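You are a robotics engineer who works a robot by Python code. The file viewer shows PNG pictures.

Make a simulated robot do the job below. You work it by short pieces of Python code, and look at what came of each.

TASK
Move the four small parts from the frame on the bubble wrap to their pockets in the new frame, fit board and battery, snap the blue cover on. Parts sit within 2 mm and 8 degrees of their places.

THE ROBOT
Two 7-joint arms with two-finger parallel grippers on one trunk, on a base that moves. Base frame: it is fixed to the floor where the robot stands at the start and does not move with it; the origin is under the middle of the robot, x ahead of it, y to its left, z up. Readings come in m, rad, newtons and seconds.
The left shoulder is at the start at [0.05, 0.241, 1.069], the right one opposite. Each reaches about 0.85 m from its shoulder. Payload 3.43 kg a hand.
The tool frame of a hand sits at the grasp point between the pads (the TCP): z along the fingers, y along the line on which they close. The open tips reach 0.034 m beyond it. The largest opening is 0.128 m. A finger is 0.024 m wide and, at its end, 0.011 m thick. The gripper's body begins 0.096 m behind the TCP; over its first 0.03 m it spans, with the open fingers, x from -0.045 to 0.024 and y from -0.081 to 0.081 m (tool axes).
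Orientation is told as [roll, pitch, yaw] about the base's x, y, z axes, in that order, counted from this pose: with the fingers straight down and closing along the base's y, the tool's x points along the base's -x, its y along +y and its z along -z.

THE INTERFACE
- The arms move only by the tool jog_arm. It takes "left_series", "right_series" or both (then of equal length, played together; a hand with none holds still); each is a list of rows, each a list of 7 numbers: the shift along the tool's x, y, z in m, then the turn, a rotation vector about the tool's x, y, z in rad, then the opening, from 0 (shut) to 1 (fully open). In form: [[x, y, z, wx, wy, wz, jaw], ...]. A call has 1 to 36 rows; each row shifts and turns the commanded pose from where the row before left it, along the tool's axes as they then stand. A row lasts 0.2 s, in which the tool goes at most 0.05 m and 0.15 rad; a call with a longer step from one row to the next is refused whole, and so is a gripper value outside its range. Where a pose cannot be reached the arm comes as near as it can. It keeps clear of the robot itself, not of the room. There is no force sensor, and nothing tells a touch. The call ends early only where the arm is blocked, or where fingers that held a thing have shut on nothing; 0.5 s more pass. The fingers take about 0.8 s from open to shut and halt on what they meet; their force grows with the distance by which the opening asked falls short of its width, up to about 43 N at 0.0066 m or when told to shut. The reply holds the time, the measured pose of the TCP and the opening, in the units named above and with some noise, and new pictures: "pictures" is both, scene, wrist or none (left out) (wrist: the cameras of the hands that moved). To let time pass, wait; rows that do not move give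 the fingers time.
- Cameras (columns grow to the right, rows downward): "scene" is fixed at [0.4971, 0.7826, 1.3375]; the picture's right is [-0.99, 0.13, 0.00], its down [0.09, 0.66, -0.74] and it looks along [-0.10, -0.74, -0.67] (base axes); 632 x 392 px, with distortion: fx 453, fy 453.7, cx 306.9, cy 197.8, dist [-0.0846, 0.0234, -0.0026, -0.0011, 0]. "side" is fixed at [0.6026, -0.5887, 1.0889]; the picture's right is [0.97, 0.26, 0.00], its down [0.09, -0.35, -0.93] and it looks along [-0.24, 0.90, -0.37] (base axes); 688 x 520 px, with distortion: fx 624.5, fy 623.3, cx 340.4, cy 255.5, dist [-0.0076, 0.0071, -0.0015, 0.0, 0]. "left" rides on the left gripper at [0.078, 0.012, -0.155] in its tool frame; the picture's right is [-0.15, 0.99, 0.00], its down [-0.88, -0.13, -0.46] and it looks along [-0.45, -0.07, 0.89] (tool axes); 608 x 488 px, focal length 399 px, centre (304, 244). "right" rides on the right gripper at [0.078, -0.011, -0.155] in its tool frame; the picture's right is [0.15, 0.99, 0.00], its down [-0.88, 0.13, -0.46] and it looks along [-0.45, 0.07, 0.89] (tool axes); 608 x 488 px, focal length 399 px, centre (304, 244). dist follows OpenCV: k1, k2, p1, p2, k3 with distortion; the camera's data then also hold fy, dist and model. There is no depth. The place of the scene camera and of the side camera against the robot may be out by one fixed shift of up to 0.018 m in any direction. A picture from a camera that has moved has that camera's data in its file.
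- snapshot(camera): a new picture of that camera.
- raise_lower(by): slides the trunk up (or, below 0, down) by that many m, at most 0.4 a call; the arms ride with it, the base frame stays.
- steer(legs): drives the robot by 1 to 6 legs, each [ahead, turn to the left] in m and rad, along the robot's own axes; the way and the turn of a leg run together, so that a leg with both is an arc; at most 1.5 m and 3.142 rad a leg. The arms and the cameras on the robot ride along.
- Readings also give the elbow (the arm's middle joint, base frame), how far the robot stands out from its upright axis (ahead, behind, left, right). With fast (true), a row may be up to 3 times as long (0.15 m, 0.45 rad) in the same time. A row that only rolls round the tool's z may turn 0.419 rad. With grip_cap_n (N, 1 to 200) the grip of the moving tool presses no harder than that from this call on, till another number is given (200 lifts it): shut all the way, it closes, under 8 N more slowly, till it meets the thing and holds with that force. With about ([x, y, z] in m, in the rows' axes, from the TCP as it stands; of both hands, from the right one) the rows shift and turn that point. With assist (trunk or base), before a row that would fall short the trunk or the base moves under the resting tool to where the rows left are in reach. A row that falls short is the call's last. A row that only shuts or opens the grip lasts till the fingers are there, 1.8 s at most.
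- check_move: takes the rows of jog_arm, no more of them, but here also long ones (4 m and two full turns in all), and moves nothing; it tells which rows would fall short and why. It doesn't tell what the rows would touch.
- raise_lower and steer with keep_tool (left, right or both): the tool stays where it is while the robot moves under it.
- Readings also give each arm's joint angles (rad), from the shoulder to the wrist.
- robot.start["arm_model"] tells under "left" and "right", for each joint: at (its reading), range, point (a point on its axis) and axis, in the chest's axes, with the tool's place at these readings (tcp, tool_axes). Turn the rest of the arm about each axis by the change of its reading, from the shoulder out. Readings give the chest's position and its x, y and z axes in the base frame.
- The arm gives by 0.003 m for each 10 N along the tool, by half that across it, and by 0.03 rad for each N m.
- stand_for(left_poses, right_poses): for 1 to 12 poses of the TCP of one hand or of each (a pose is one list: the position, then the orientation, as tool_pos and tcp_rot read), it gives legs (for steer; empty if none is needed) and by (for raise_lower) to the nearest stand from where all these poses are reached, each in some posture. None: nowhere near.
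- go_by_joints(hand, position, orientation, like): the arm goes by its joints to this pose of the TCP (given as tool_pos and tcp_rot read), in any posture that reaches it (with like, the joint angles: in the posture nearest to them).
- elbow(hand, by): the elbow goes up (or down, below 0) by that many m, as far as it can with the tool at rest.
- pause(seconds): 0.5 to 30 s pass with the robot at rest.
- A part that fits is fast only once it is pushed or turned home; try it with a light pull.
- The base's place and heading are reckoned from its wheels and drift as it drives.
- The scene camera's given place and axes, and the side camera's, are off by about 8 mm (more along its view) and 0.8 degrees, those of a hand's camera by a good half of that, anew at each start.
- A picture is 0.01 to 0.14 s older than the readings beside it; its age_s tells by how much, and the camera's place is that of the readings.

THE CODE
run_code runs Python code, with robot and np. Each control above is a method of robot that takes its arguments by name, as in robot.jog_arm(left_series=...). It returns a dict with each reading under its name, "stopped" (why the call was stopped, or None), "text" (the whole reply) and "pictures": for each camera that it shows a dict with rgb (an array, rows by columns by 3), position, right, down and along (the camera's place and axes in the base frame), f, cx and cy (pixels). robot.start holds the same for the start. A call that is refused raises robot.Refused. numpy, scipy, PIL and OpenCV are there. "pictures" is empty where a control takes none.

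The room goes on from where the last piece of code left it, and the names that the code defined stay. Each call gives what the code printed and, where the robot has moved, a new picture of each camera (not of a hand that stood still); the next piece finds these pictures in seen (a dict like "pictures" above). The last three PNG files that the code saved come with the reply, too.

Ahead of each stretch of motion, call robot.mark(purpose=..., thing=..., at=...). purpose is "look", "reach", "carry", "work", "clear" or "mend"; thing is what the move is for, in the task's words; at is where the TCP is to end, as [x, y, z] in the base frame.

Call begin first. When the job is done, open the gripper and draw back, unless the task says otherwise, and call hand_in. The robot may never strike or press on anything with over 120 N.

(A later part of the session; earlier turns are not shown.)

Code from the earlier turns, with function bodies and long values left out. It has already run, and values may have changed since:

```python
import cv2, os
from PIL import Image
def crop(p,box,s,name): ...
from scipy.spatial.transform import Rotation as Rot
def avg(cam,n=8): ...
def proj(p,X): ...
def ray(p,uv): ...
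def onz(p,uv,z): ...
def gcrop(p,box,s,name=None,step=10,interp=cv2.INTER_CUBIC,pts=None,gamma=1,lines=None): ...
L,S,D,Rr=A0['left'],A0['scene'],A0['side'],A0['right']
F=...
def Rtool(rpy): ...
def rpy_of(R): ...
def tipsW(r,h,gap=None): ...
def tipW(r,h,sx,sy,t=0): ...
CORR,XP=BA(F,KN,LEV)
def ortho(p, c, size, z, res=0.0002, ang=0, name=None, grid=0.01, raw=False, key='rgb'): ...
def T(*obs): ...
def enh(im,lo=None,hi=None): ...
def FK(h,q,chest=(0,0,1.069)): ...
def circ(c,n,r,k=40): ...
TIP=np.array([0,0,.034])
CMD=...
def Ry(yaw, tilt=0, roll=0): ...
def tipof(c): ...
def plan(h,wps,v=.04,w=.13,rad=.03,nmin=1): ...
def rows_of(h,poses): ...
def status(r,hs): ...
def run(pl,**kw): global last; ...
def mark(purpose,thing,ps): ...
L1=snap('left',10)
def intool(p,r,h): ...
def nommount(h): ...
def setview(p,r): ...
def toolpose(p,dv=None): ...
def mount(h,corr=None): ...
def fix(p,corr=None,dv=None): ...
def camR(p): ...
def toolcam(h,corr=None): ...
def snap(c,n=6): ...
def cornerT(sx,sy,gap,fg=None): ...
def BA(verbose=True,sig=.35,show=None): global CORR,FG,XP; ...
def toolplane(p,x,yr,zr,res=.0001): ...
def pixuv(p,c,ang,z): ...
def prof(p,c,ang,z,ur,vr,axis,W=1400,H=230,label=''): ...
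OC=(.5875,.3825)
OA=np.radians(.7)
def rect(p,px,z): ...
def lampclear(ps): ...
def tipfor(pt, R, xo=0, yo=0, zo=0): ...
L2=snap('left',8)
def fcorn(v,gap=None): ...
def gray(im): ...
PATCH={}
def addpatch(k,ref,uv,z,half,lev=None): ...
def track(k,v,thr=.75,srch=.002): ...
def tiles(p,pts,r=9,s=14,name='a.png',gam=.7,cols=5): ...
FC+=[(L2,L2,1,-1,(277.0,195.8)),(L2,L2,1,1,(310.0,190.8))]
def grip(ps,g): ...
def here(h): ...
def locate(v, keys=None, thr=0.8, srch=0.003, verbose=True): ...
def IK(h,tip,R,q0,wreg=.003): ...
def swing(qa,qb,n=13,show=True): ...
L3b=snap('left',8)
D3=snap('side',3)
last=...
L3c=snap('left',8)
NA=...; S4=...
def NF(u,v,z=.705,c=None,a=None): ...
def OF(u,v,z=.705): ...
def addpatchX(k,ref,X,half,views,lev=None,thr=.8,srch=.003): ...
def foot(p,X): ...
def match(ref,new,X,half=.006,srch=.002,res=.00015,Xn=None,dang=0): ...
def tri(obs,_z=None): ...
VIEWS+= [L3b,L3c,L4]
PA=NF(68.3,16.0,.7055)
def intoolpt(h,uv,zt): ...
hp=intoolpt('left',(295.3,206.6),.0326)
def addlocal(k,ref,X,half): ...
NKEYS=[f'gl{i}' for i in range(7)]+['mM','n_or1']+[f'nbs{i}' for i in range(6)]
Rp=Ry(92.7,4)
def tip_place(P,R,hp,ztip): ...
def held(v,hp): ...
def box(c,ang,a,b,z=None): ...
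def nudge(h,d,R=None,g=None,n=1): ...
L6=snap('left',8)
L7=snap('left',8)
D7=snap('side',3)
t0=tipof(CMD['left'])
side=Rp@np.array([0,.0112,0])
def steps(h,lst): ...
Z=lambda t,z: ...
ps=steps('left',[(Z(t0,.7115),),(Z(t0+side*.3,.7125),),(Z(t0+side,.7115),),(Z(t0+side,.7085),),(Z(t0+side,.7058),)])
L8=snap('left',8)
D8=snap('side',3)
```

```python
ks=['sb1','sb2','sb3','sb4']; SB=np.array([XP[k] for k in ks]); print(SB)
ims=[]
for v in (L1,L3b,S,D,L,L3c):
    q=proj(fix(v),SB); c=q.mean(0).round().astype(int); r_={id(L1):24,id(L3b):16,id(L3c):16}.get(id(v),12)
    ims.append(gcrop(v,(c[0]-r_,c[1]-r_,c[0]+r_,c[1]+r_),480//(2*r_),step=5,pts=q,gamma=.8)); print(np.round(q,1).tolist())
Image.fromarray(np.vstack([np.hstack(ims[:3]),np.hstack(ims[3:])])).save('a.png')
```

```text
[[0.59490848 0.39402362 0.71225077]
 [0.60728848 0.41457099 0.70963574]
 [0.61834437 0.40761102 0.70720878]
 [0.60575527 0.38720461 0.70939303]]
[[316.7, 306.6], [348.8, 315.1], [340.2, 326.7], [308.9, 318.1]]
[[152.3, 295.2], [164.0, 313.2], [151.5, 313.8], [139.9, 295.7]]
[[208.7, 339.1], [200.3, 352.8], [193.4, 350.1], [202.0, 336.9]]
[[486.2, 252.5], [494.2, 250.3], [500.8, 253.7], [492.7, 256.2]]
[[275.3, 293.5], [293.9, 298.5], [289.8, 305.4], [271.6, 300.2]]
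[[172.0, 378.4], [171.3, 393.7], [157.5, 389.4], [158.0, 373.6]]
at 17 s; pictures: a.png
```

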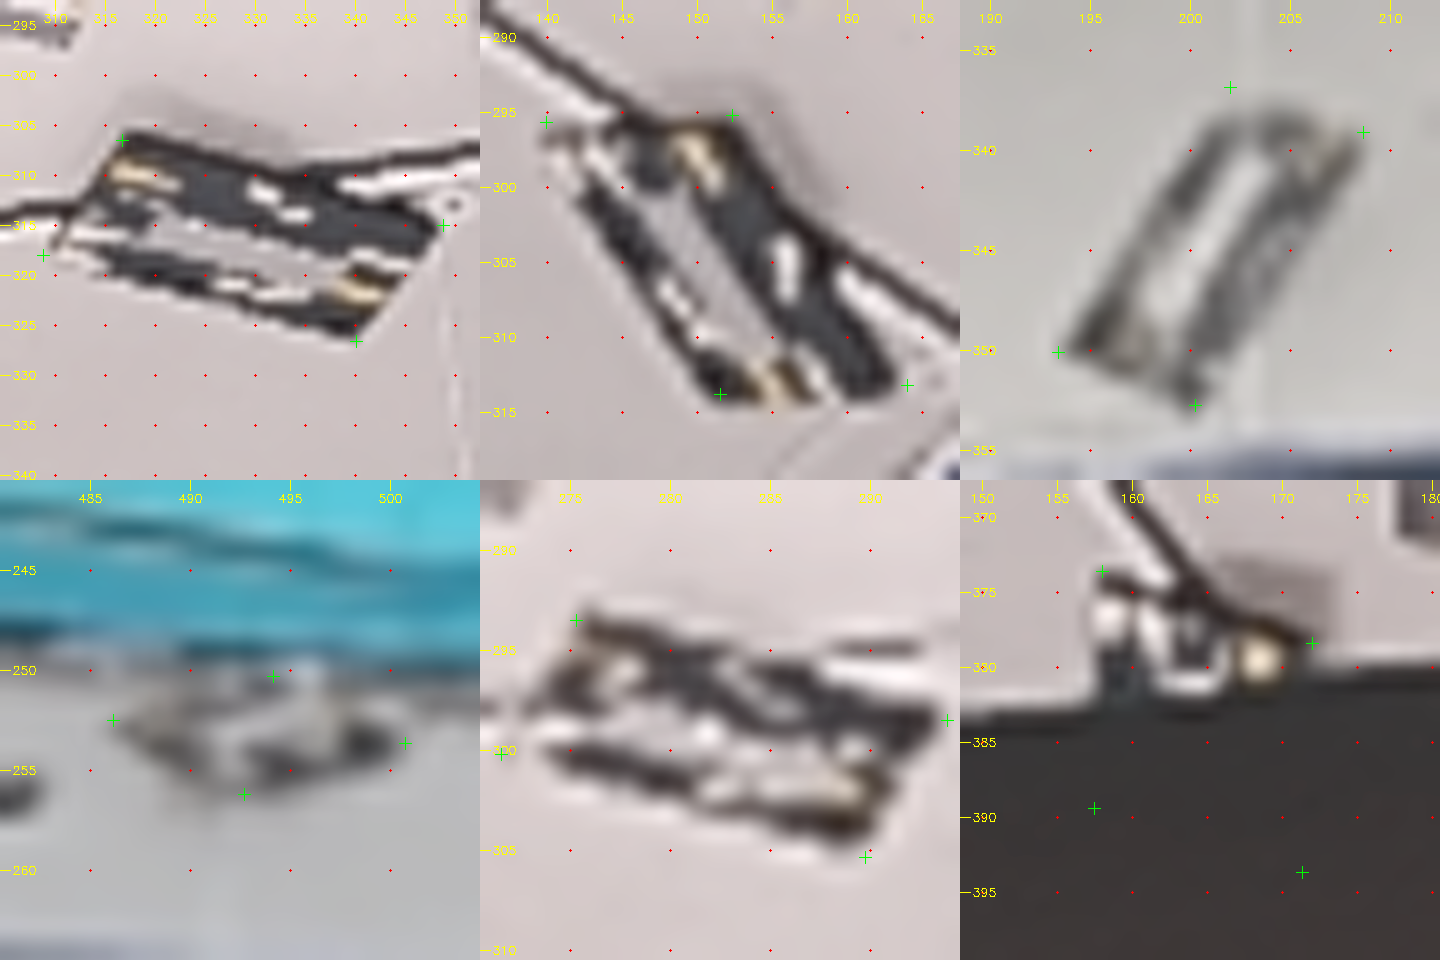

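```python
def lampclear(ps,q0=None,show=False):
    q=np.array(last['left_joint angles'] if q0 is None else q0); out=[]
    bz=[(1.013,.038),(1.03,.037),(1.05,.031),(1.075,.022),(1.11,.022),(1.15,.02)]
    for p,R,g in ps:
        q,e=IK('left',p+R@TIP,R,q); pts,ax,_=FK('left',q); d=[]
        def cyl(b,c,a,r_,hl):
            v=b-c; al=abs(v@a); ra=np.linalg.norm(v-(v@a)*a); return np.hypot(max(al-hl,0),max(ra-r_,0))
        def bx(b,lo,hi):
            v=R.T@(b-p); return np.linalg.norm(v-np.clip(v,lo,hi))
        for z,rb in bz:
            b=np.array([.6288,.3859,z]); fa=(pts[5]-pts[4]); fl=np.linalg.norm(fa)
            d.append(min(cyl(b,pts[5],ax[5],.033,.04),cyl(b,p-R[:,2]*.18,R[:,2],.036,.03),cyl(b,(pts[4]+pts[5])/2,fa/fl,.04,fl/2),
                bx(b,(-.025,-.081,-.155),(.025,.081,-.09)),bx(b,(-.05,-.025,-.17),(0,.025,-.1)),bx(b,(.03,-.01,-.19),(.11,.035,-.14)))-rb)
        out.append(min(d))
    if show: print('q end',np.round(q,2),'err',round(e,4),'wrist',np.round(pts[5],3))
    return np.round(np.array(out)*1e3)
SBc=SB.mean(0); el=(SB[1]-SB[0]+SB[2]-SB[3]);el/=np.linalg.norm(el); es=(SB[3]-SB[0]+SB[2]-SB[1]);es-=el*(es@el);es/=np.linalg.norm(es); en=np.cross(es,el)
Rb=np.c_[el,-es,en]; print(SBc,Rot.from_matrix(Rb).as_euler('ZYX',degrees=True))
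for rel,rl in[(28,0),(28,-4),(30,-4),(30,-6),(26,-12)]:
    Rs=Rb@Rot.from_euler('x',rl,degrees=True).as_matrix()@Ry(0,rel)
    pt=SBc-.006*el-.0015*en
    ps=[(tipfor(pt+[0,0,dz],Rs,.012)-Rs@TIP,Rs,.02) for dz in(0,.01,.02)]
    print(rel,rl,lampclear(ps,show=True))
```

```text
[0.60657415 0.40085256 0.70962208] [58.62977657  5.71384275 11.5648029 ]
q end [ 1.35  0.57 -1.45  0.98  1.   -1.6   1.39] err 0.0 wrist [0.597 0.292 0.978]
28 0 [34. 30. 26.]
q end [ 1.33  0.64 -1.43  1.08  1.   -1.56  1.44] err 0.0 wrist [0.583 0.301 0.981]
28 -4 [31. 27. 23.]
q end [ 1.34  0.64 -1.45  1.12  0.98 -1.56  1.48] err 0.0 wrist [0.578 0.294 0.978]
30 -4 [41. 37. 32.]
q end [ 1.33  0.68 -1.44  1.16  0.97 -1.54  1.5 ] err 0.0 wrist [0.571 0.298 0.979]
30 -6 [40. 36. 32.]
q end [ 1.29  0.76 -1.36  1.22  1.02 -1.48  1.5 ] err 0.0 wrist [0.559 0.327 0.986]
26 -12 [18. 14. 11.]
at 17 s; pictures: none, as the robot has not moved
```

```python
Rs=Rb@Rot.from_euler('x',-3,degrees=True).as_matrix()@Ry(0,27)
pt=SBc-.006*el; th=tipfor(pt+[0,0,.008],Rs,.012); t0=tipof(CMD['left'])
ps=plan('left',[(Z(t0,.74),Rp,.0125),(th+[-.004,-.012,.016],Rs,.021),(th,Rs,.021)])
print(len(ps),lampclear(ps,show=True)); c=robot.check_move(left_series=rows_of('left',ps))['text']; print(c)
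if 'short' not in c and lampclear(ps).min()>10:
    mark('reach','small part (charging board)',ps)
    r=run({'left':ps}); print(r['left_joint angles'],r['chest position'])
    L9=snap('left',8); D9=snap('side',3); S9=snap('scene',3)
    OKEYS=['bt1','bt2','bt3','bt4','bt5','mt1','mt2','mt3','mt4','mt5','bd1','bd2','bd3']
    locate(L9,OKEYS)
    gcrop(L9,(250,150,350,250),11,'a.png',step=5,gamma=.7,pts=proj(fix(L9),SB))
    ortho(L9,OC,(.18,.09),.7065,.00012,ang=OA,name='b.png')
    gcrop(D9,(355,315,420,360),16,'c.png',step=5,gamma=.8)
```

```text
q end [ 1.32  0.61 -1.42  1.02  1.   -1.56  1.41] err 0.0 wrist [0.589 0.302 0.971]
12 [211. 203. 188. 173. 156. 137. 116.  90.  65.  38.  26.  23.]
every row is in reach
left t 20.1 tip cmd [0.61   0.4049 0.7225] read-cmd mm [-0.9 -0.5 -0.7] rot err deg [0.17 0.05 0.12] gap 0.0203 stopped None
[1.311, 0.604, -1.401, 1.018, 0.99, -1.567, 1.407] [-0.0004, -0.0002, 1.0686]
n 3 rms px 0.07 dv [ 0.09  0.31 -0.13  0.04 -0.15  0.58] tip [0.60938 0.40431 0.72109] tip-cmd [-0.6  -0.57 -1.42] rot-cmd [0.11 0.11 0.12]
at 20 s; pictures: scene, left, side, a.png, b.png, c.png
```

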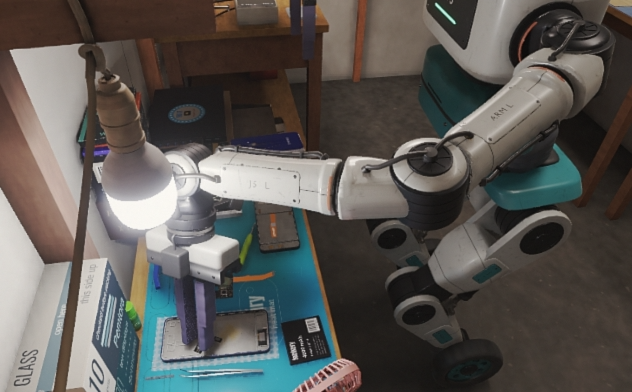

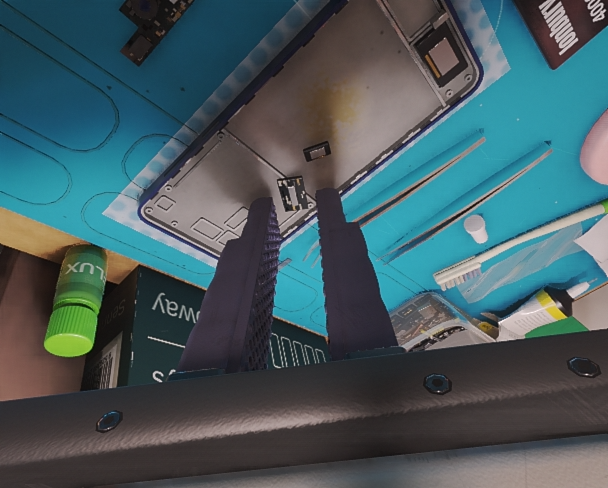

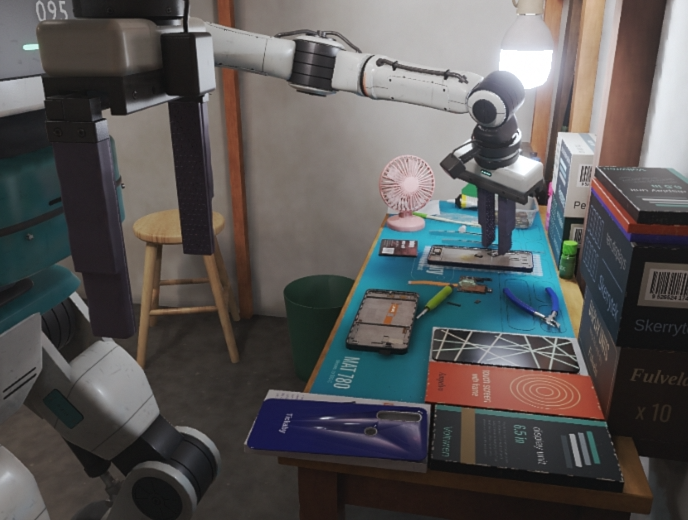

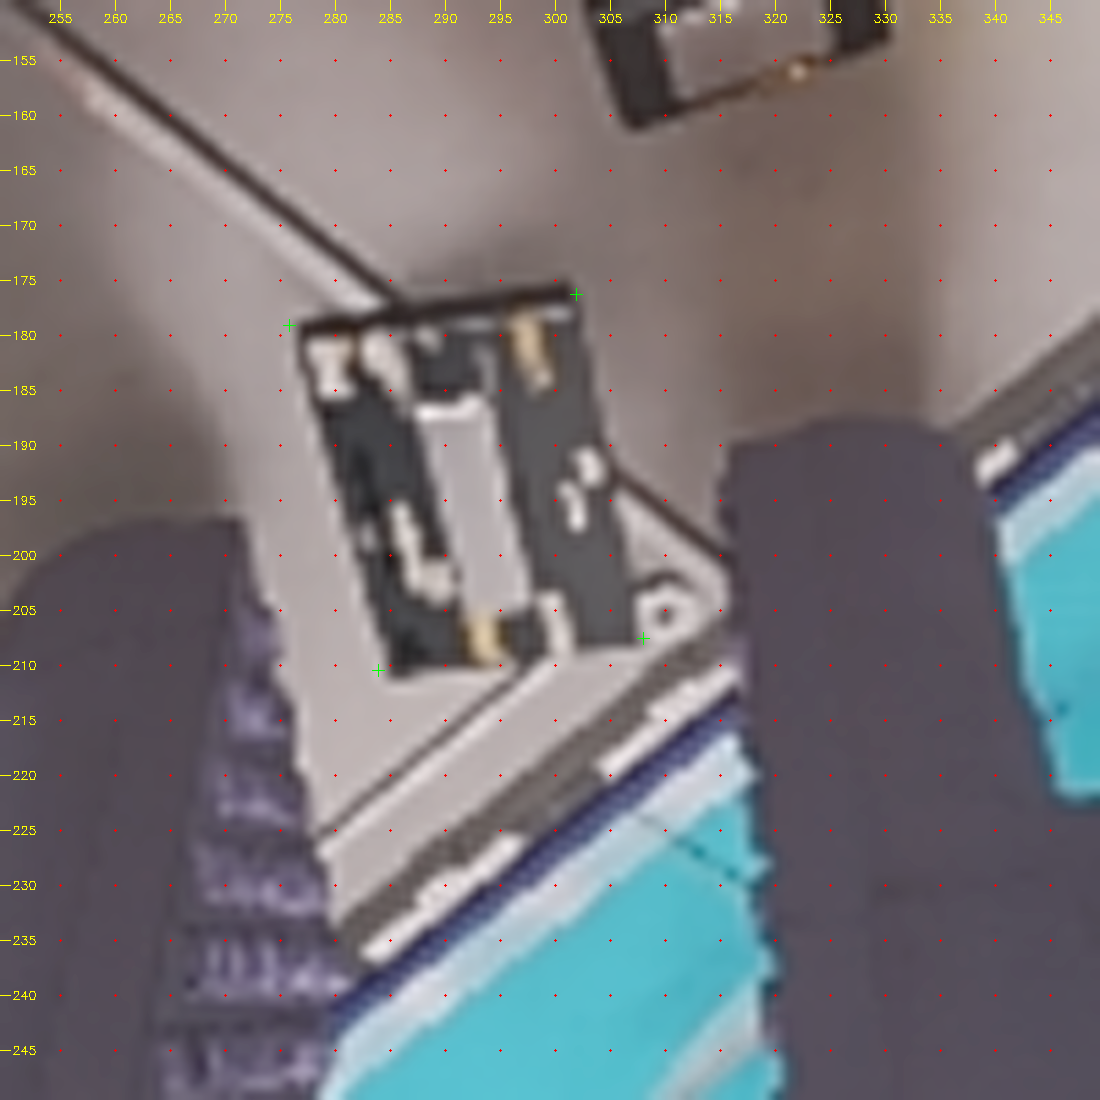

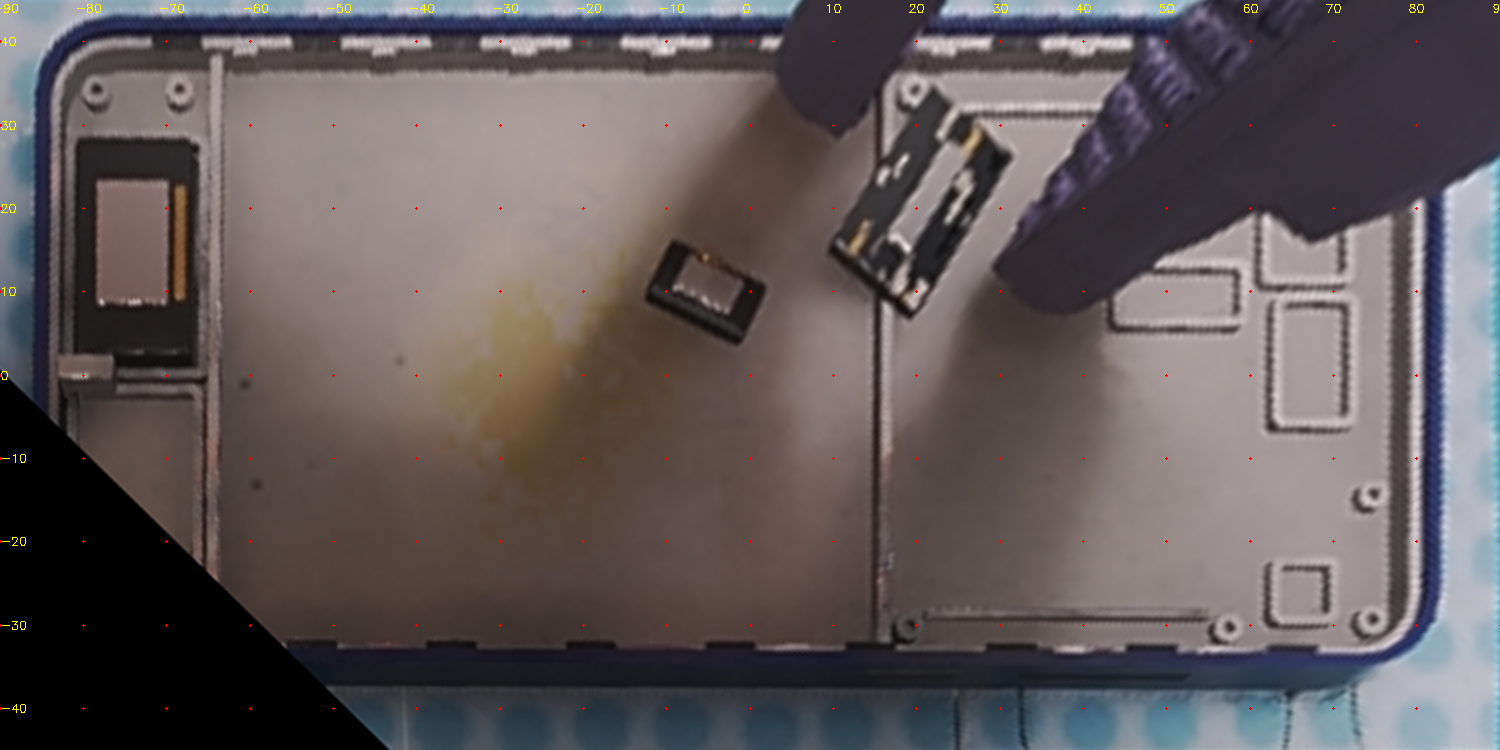

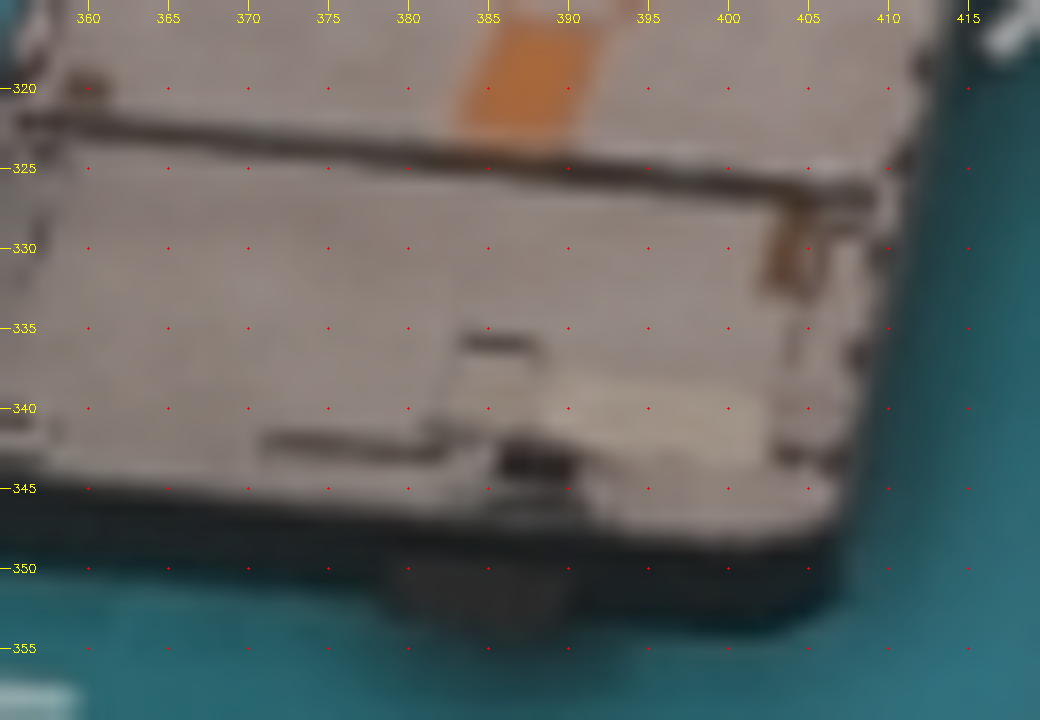

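```python
def via(v,X,z): return onz(fix(v),proj(fix(v),X),z)
cand={'fs1':via(L9,OF(-60.6,-1.0,.7065),.706),'fs2':via(L9,OF(-59.2,-13.1,.7065),.706),
'ob1':via(L9,OF(-78.5,34.3,.7065),.7075),'ob2':via(L9,OF(-68.4,34.4,.7065),.7075),'ob3':via(L9,OF(19.9,34.3,.7065),.7075),'ob4':via(L9,OF(19.2,-30.3,.7065),.7075),'ob5':via(L9,OF(57.5,-30.4,.7065),.7075),'ob6':via(L9,OF(74.8,-14.2,.7065),.7075),'ob7':via(L9,OF(74.7,-29.3,.7065),.7075)}
def darkspot(v,X,rad=2.2):
    q=proj(fix(v),X); x,y=int(round(q[0])),int(round(q[1]))
    if not(8<x<600 and 8<y<370): return None,0
    g=cv2.resize(gray(v['rgbf'][y-7:y+8,x-7:x+8]).astype(np.float32),None,fx=10,fy=10,interpolation=cv2.INTER_CUBIC); g=np.log(g+10)
    d=cv2.GaussianBlur(g,(0,0),16)-cv2.GaussianBlur(g,(0,0),7); xs=(np.arange(150)+.5)/10-.5-7; U,V=np.meshgrid(xs+x,xs+y)
    d[np.hypot(U-q[0],V-q[1])>rad]=-9; j,i=np.unravel_index(d.argmax(),d.shape); return (U[j,i],V[j,i]),d[j,i]
rowsim=[];OBS={}
for v in(L9,L2,L1):
    pts=[]
    for k,X in cand.items():
        m,s=darkspot(v,X); OBS[k,id(v)]=(m,s); pts.append(m if m else (20,20))
    rowsim.append(tiles(v,pts,r=7,s=10,name=None,cols=9,gam=1)); print([round(float(OBS[k,id(v)][1]),3) for k in cand])
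Image.fromarray(np.vstack(rowsim)).save('a.png')
gcrop(L9,(295,130,345,170),20,'b.png',step=5,gamma=.6)
gcrop(L9,(400,5,490,110),11,'c.png',step=5,gamma=.6);
```

```text
[0.162, 0.151, 0.381, 0.328, 0.109, 0.277, 0.385, 0.255, 0.315]
[0.153, 0.111, 0.234, 0.235, 0.278, 0.162, 0.277, 0.238, 0.275]
[0.024, 0.035, 0.052, 0.086, 0.047, 0.075, 0.132, 0.0, 0.0]
at 20 s; pictures: a.png, b.png, c.png
```

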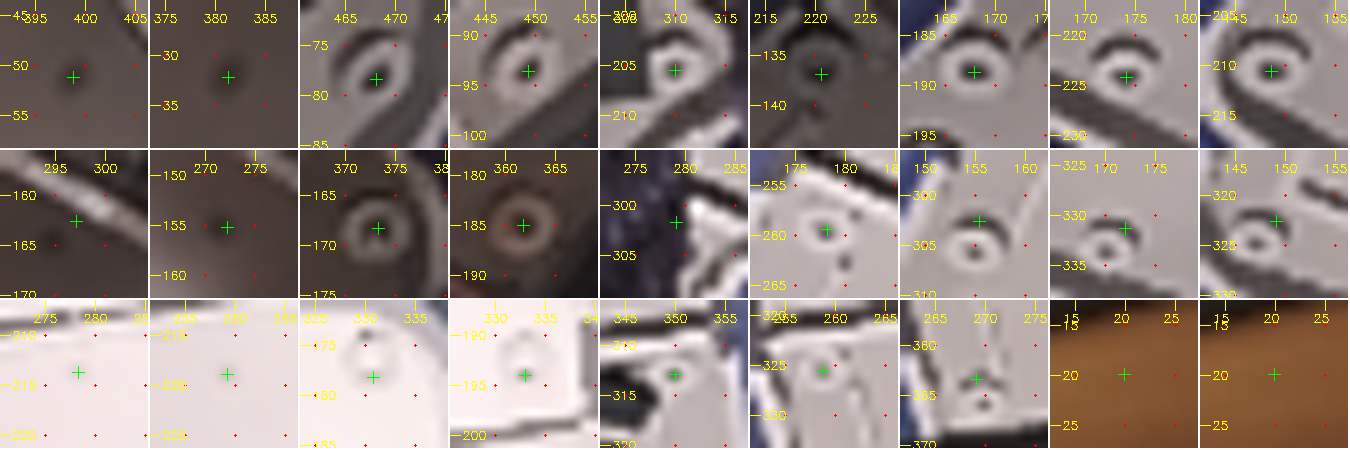

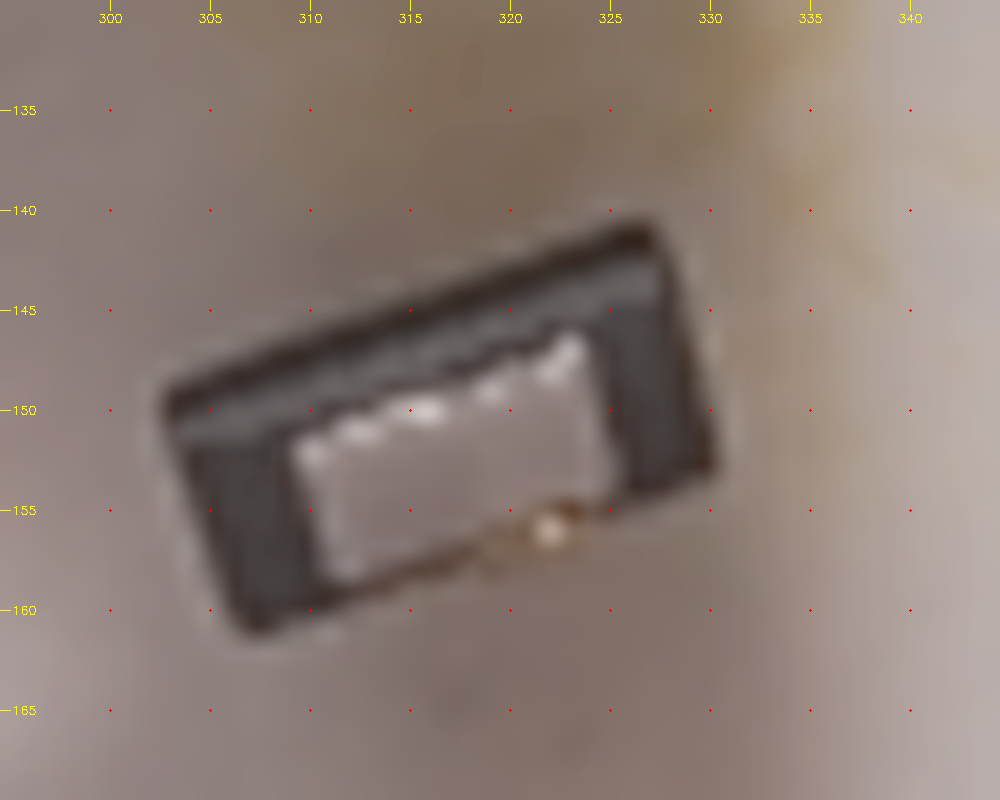

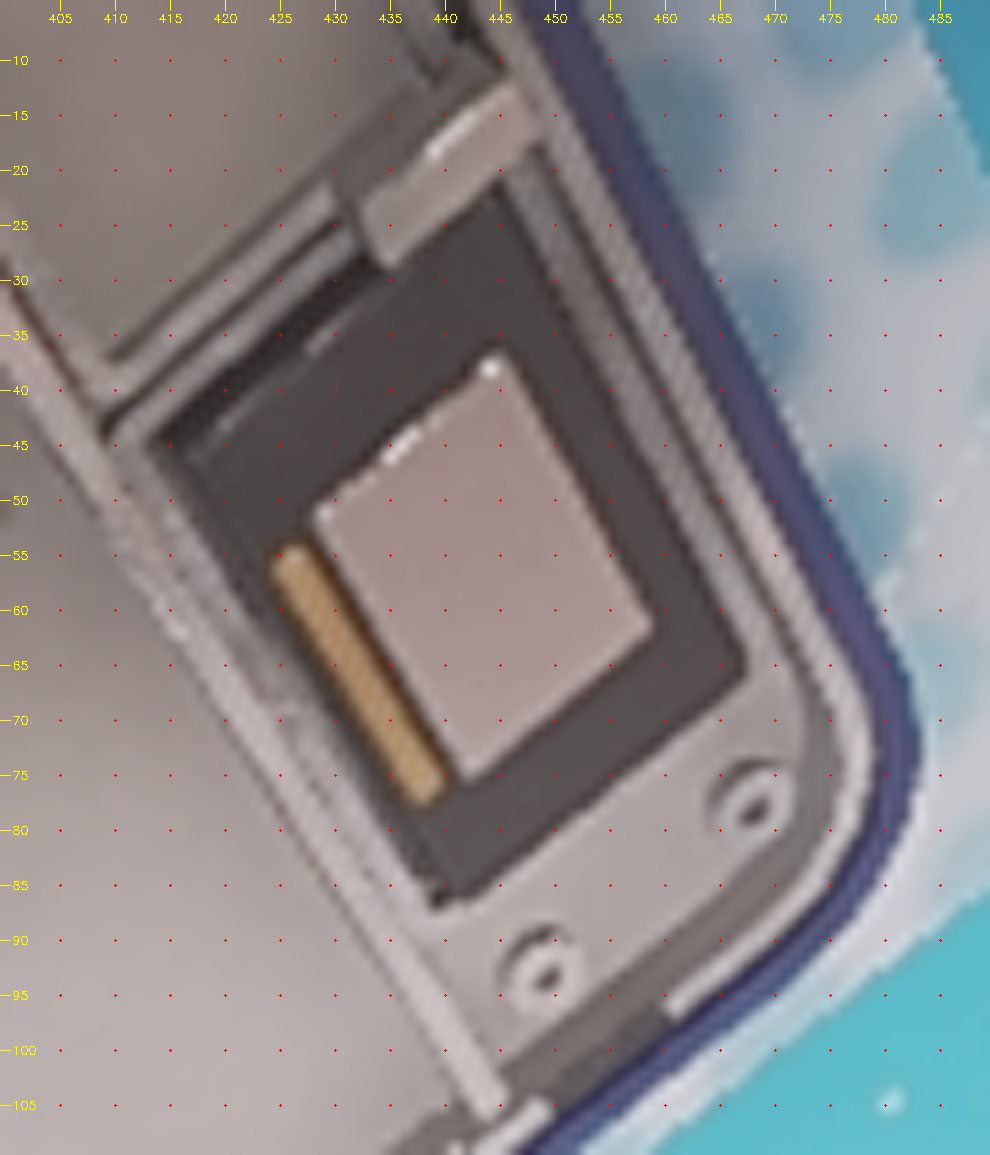

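```python
print([ (o[0],np.round(o[2]-proj(fix(L9),o[1]),2)) for o in locate(L9,OKEYS,thr=.7)])
ks=['wrap1','wrap3','mt4','mt5','batt_c']; pp=proj(fix(L9),np.array([XP[k] for k in ks])); print(np.round(pp,1)); tiles(L9,pp,name='a.png')
ims=[ortho(v,(.66,.33),(.12,.09),.7017,.00017) for v in(L2,L9,L3b,L)]
Image.fromarray(np.vstack([np.hstack(ims[:2]),np.hstack(ims[2:])])).save('b.png')
ims=[ortho(v,(.51,.41),(.08,.06),.7075,.00012) for v in(L2,L9,L3b,L1)]
Image.fromarray(np.vstack([np.hstack(ims[:2]),np.hstack(ims[2:])])).save('c.png')
```

```text
n 3 rms px 0.07 dv [ 0.08  0.31 -0.14  0.03 -0.15  0.57] tip [0.60938 0.40431 0.72109] tip-cmd [-0.6  -0.57 -1.42] rot-cmd [0.11 0.11 0.12]
[('bt2', array([ 0.03, -0.02])), ('mt4', array([-0.09,  0.11])), ('mt5', array([ 0.04, -0.07]))]
[[511.6  68.8]
 [ 98.7 214.1]
 [517.6 119. ]
 [480.3 104.8]
 [555.   70.1]]
at 20 s; pictures: a.png, b.png, c.png
```

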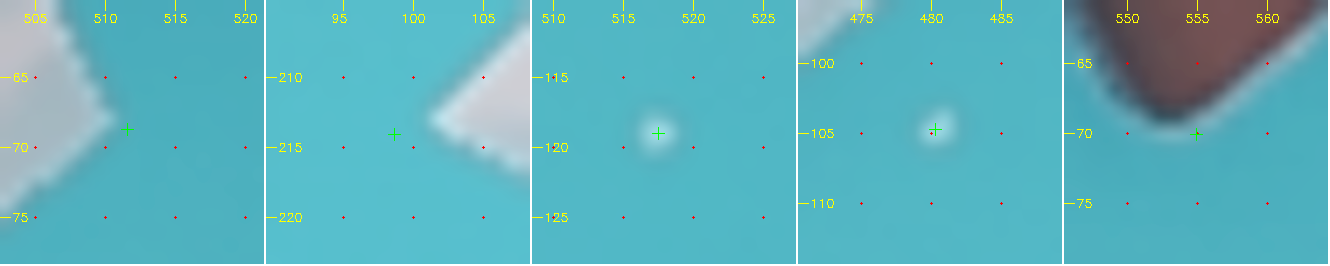

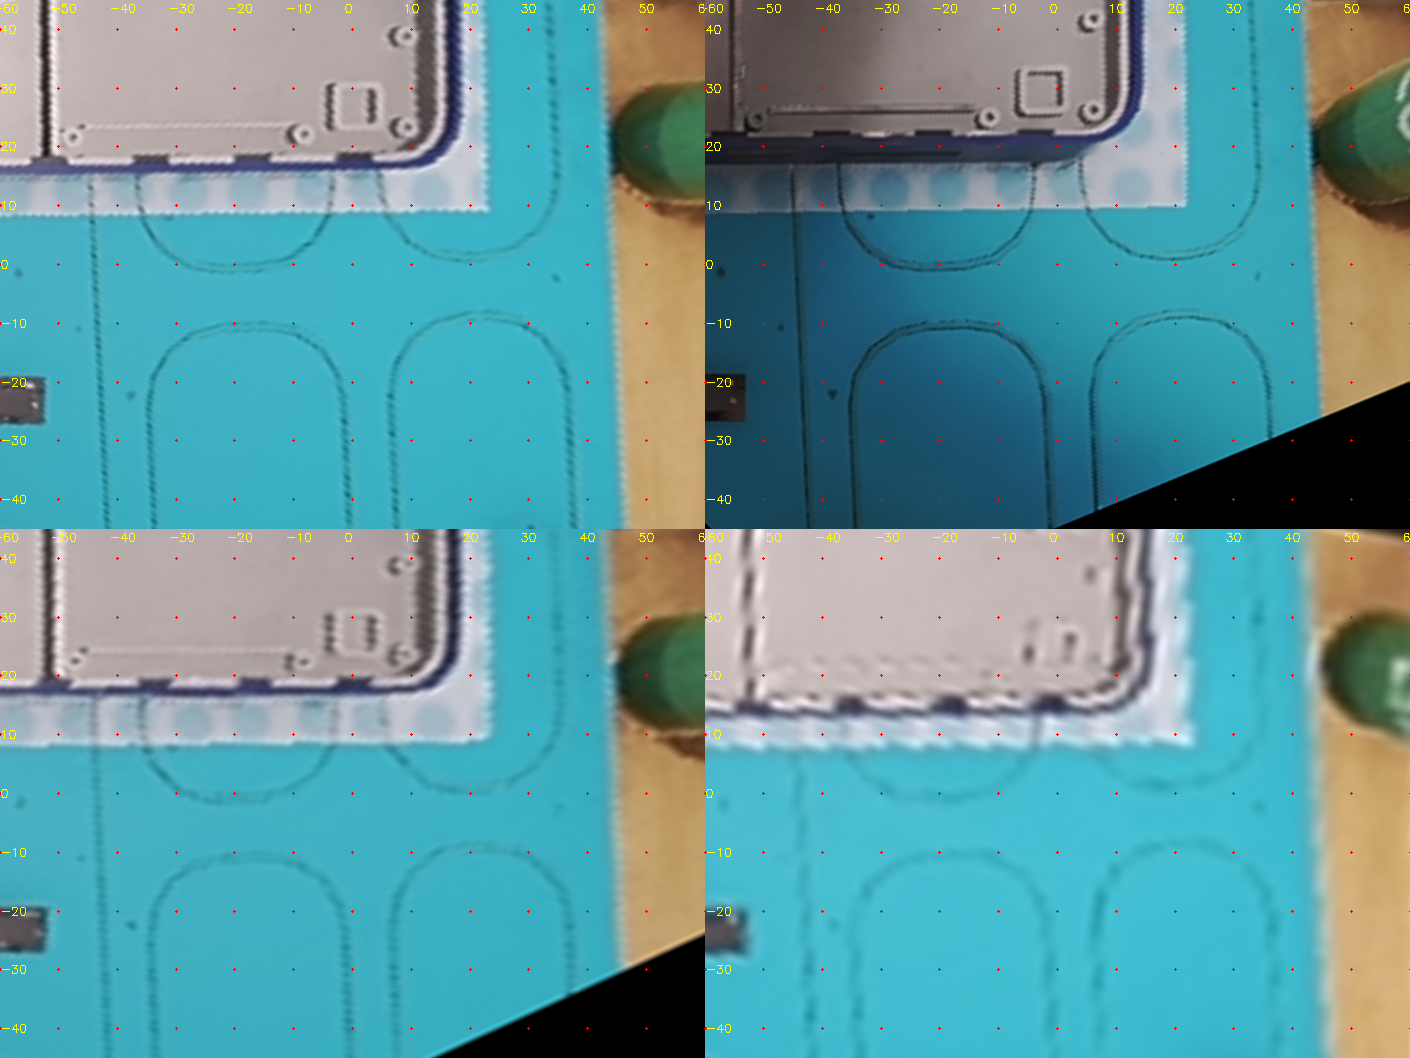

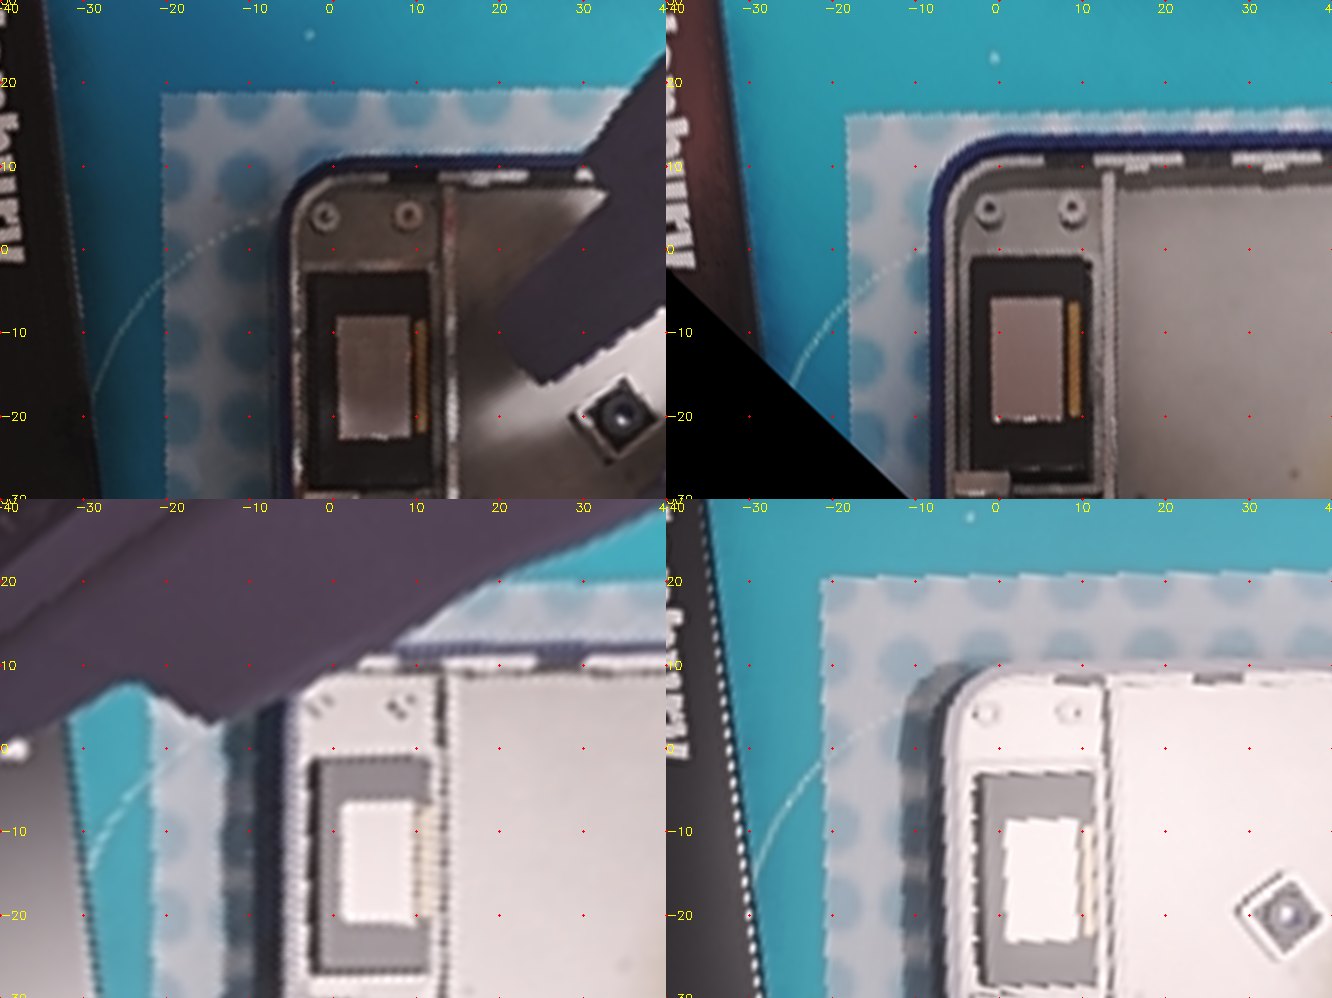

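```python
for k in['o_st','o_b1','o_b2']: F.pop(k,None);PATCH.pop(k,None)
for i,xy in enumerate([(.6032,.3285),(.6222,.3078),(.6945,.3277),(.6135,.319)]): addpatchX(f'ms{i}',L2,np.array([*xy,.7017]),.0025,[L9,L3b,L3c],3,thr=.7,srch=.0015)
for k in['bt2','mt4','mt5']: track(k,L9,.75)
F['wrap1'].append((L9,(511,68)));F['wrap3'].append((L9,(100.5,213.2)))
VIEWS.append(L9); FC+=[(L9,L9,1,-1,(271.8,196.6)),(L9,L9,1,1,(315.5,190.0))]
BA(sig=.3,show=['circle','mt4','wrap1','wrap3','ms0','ms1','ms2','ms3','gl0','white'])
ims=[ortho(v,(.596,.398),(.05,.04),.709,.00007,grid=.005) for v in(L9,L3b,S4,L1)]
Image.fromarray((255*(np.vstack([np.hstack(ims[:2]),np.hstack(ims[2:])])/255.)**.7).astype(np.uint8)).save('b.png')
ims=[]
for v in (L9,L3b,S4,D3):
    q=proj(fix(v),SB); c=q.mean(0).round().astype(int); r_={id(L9):24,id(L3b):18}.get(id(v),12)
    ims.append(gcrop(v,(c[0]-r_,c[1]-r_,c[0]+r_,c[1]+r_),720//(2*r_),step=5,gamma=.8))
Image.fromarray(np.vstack([np.hstack(ims[:2]),np.hstack(ims[2:])])).save('a.png')
```

```text
ms0 [0.98, 0.98, 0.98]
ms1 [0.98, 0.95, 0.97]
ms2 [0.97, 0.97, 0.97]
ms3 [0.96, 0.94, 0.95]
scene [-1.  -4.1  7.8 -0.2 -3.5 12.7] [1.6 1.5 1.2 1.8 1.9 1.7]
side [  1.9   6.9   2.4  -1.3  -6.3 -10.8] [1.1 1.  1.4 1.1 1.2 1.2]
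left [ 2.8 -1.1  0.1 -0.5 -2.8 -7.2] [0.3 0.3 0.5 1.2 1.2 1. ]
right [-4.1  6.   9.6 -1.2 -3.2 -2.1] [0.4 0.4 0.7 1.8 1.9 1.3]
FG [-0.23  0.69 -0.03]
dv [ 0.12 -0.24  0.52  0.39 -0.28  0.27 -0.06] cam-read /2 [-0.58  0.8  -0.32] [ 0.28  0.87 -0.59]
dv [ 0.31  0.59 -0.01  0.36  0.07 -0.05 -0.22] cam-read /2 [-0.12 -0.49  0.52] [-0.11 -0.09  0.46]
dv [-0.1   0.06 -0.55 -1.03  0.5   1.26  0.18] cam-read /2 [-0.02  0.19 -0.22] [0.73 0.04 0.56]
dv [-0.09  0.41 -0.04  0.31  0.33 -0.29  0.05] cam-read /2 [ 0.07 -0.37 -0.42] [-0.2   1.31  0.52]
dv [-0.31 -0.13  0.09  0.69  0.29 -1.3  -0.  ] cam-read /2 [-0.01  0.55  0.71] [0.86 0.13 0.45]
dv [-0.48 -0.32  0.01  0.05 -0.16 -0.3  -0.  ] cam-read /2 [-0.5   0.34  0.27] [-0.29  0.16 -0.8 ]
dv [ 0.29 -0.28 -0.25 -0.08  0.24 -0.45  0.  ] cam-read /2 [-0.44 -0.12  0.02] [-0.08 -0.66  0.04]
dv [ 0.23  0.01  0.22 -0.16  0.07  0.07  0.23] cam-read /2 [ 0.29 -0.38 -0.55] [-1.12  1.15 -0.62]
circle [0.53   0.2993 0.7017] [0.3 0.3 0.5] [[-0.1, 0.1], [0.1, 0.3], [-0.1, 0.1], [-0.0, 0.0]]
wrap1 [0.4897 0.4308 0.7027] [0.3 0.3 0.5] [[-0.2, -0.3], [0.4, -0.1], [-0.1, 0.1], [-0.2, -0.1], [-0.2, 0.1], [-0.1, 0.2], [0.2, 0.4]]
wrap3 [0.6817 0.3389 0.7027] [0.4 0.3 0.5] [[0.2, 0.1], [0.2, -0.1], [-0.2, 0.2], [0.1, -0.1], [0.3, -0.1], [-0.3, 0.2]]
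white [0.4795 0.1501 0.7055] [0.4 0.4 0.6] [[-0.2, 0.1], [0.3, 0.2], [0.3, -0.2], [0.0, -0.1]]
mt4 [0.4959 0.4635 0.7017] [0.3 0.3 0.5] [[-0.0, -0.0], [0.1, 0.1], [0.1, 0.1], [-0.3, -0.0], [-0.0, -0.2]]
gl0 [0.5582 0.0983 0.7155] [0.4 0.4 0.6] [[0.0, -0.0], [-0.0, 0.1], [-0.0, -0.1], [-0.1, -0.1], [0.0, 0.0]]
ms0 [0.6031 0.3284 0.7017] [0.3 0.3 0.5] [[-0.1, -0.0], [-0.0, 0.0], [0.1, -0.0], [0.1, 0.1]]
ms1 [0.622  0.3078 0.7017] [0.4 0.3 0.5] [[-0.0, -0.0], [0.0, 0.0], [0.0, -0.0], [-0.0, 0.1]]
ms2 [0.6943 0.3277 0.7017] [0.5 0.3 0.5] [[-0.0, 0.1], [0.2, -0.2], [-0.0, 0.1], [-0.2, -0.0]]
ms3 [0.6134 0.319  0.7017] [0.3 0.3 0.5] [[-0.1, 0.1], [0.0, 0.0], [0.1, -0.1], [0.0, -0.1]]
[[0.3, 0.5], [-0.2, -0.2], [0.1, 0.1], [0.1, -0.5], [-0.2, 0.2], [-0.3, 0.2], [0.3, -0.5], [0.1, 0.0], [0.3, -0.1], [-0.3, 0.1], [-0.2, 0.1], [-0.4, -0.1], [-0.2, 0.4], [0.1, -0.1], [-0.1, 0.1], [-0.1, 0.2], [-0.5, 0.3], [0.0, 0.0], [-0.0, 0.2], [-0.0, 0.0], [-0.3, 0.2]]
at 20 s; pictures: b.png, a.png
```

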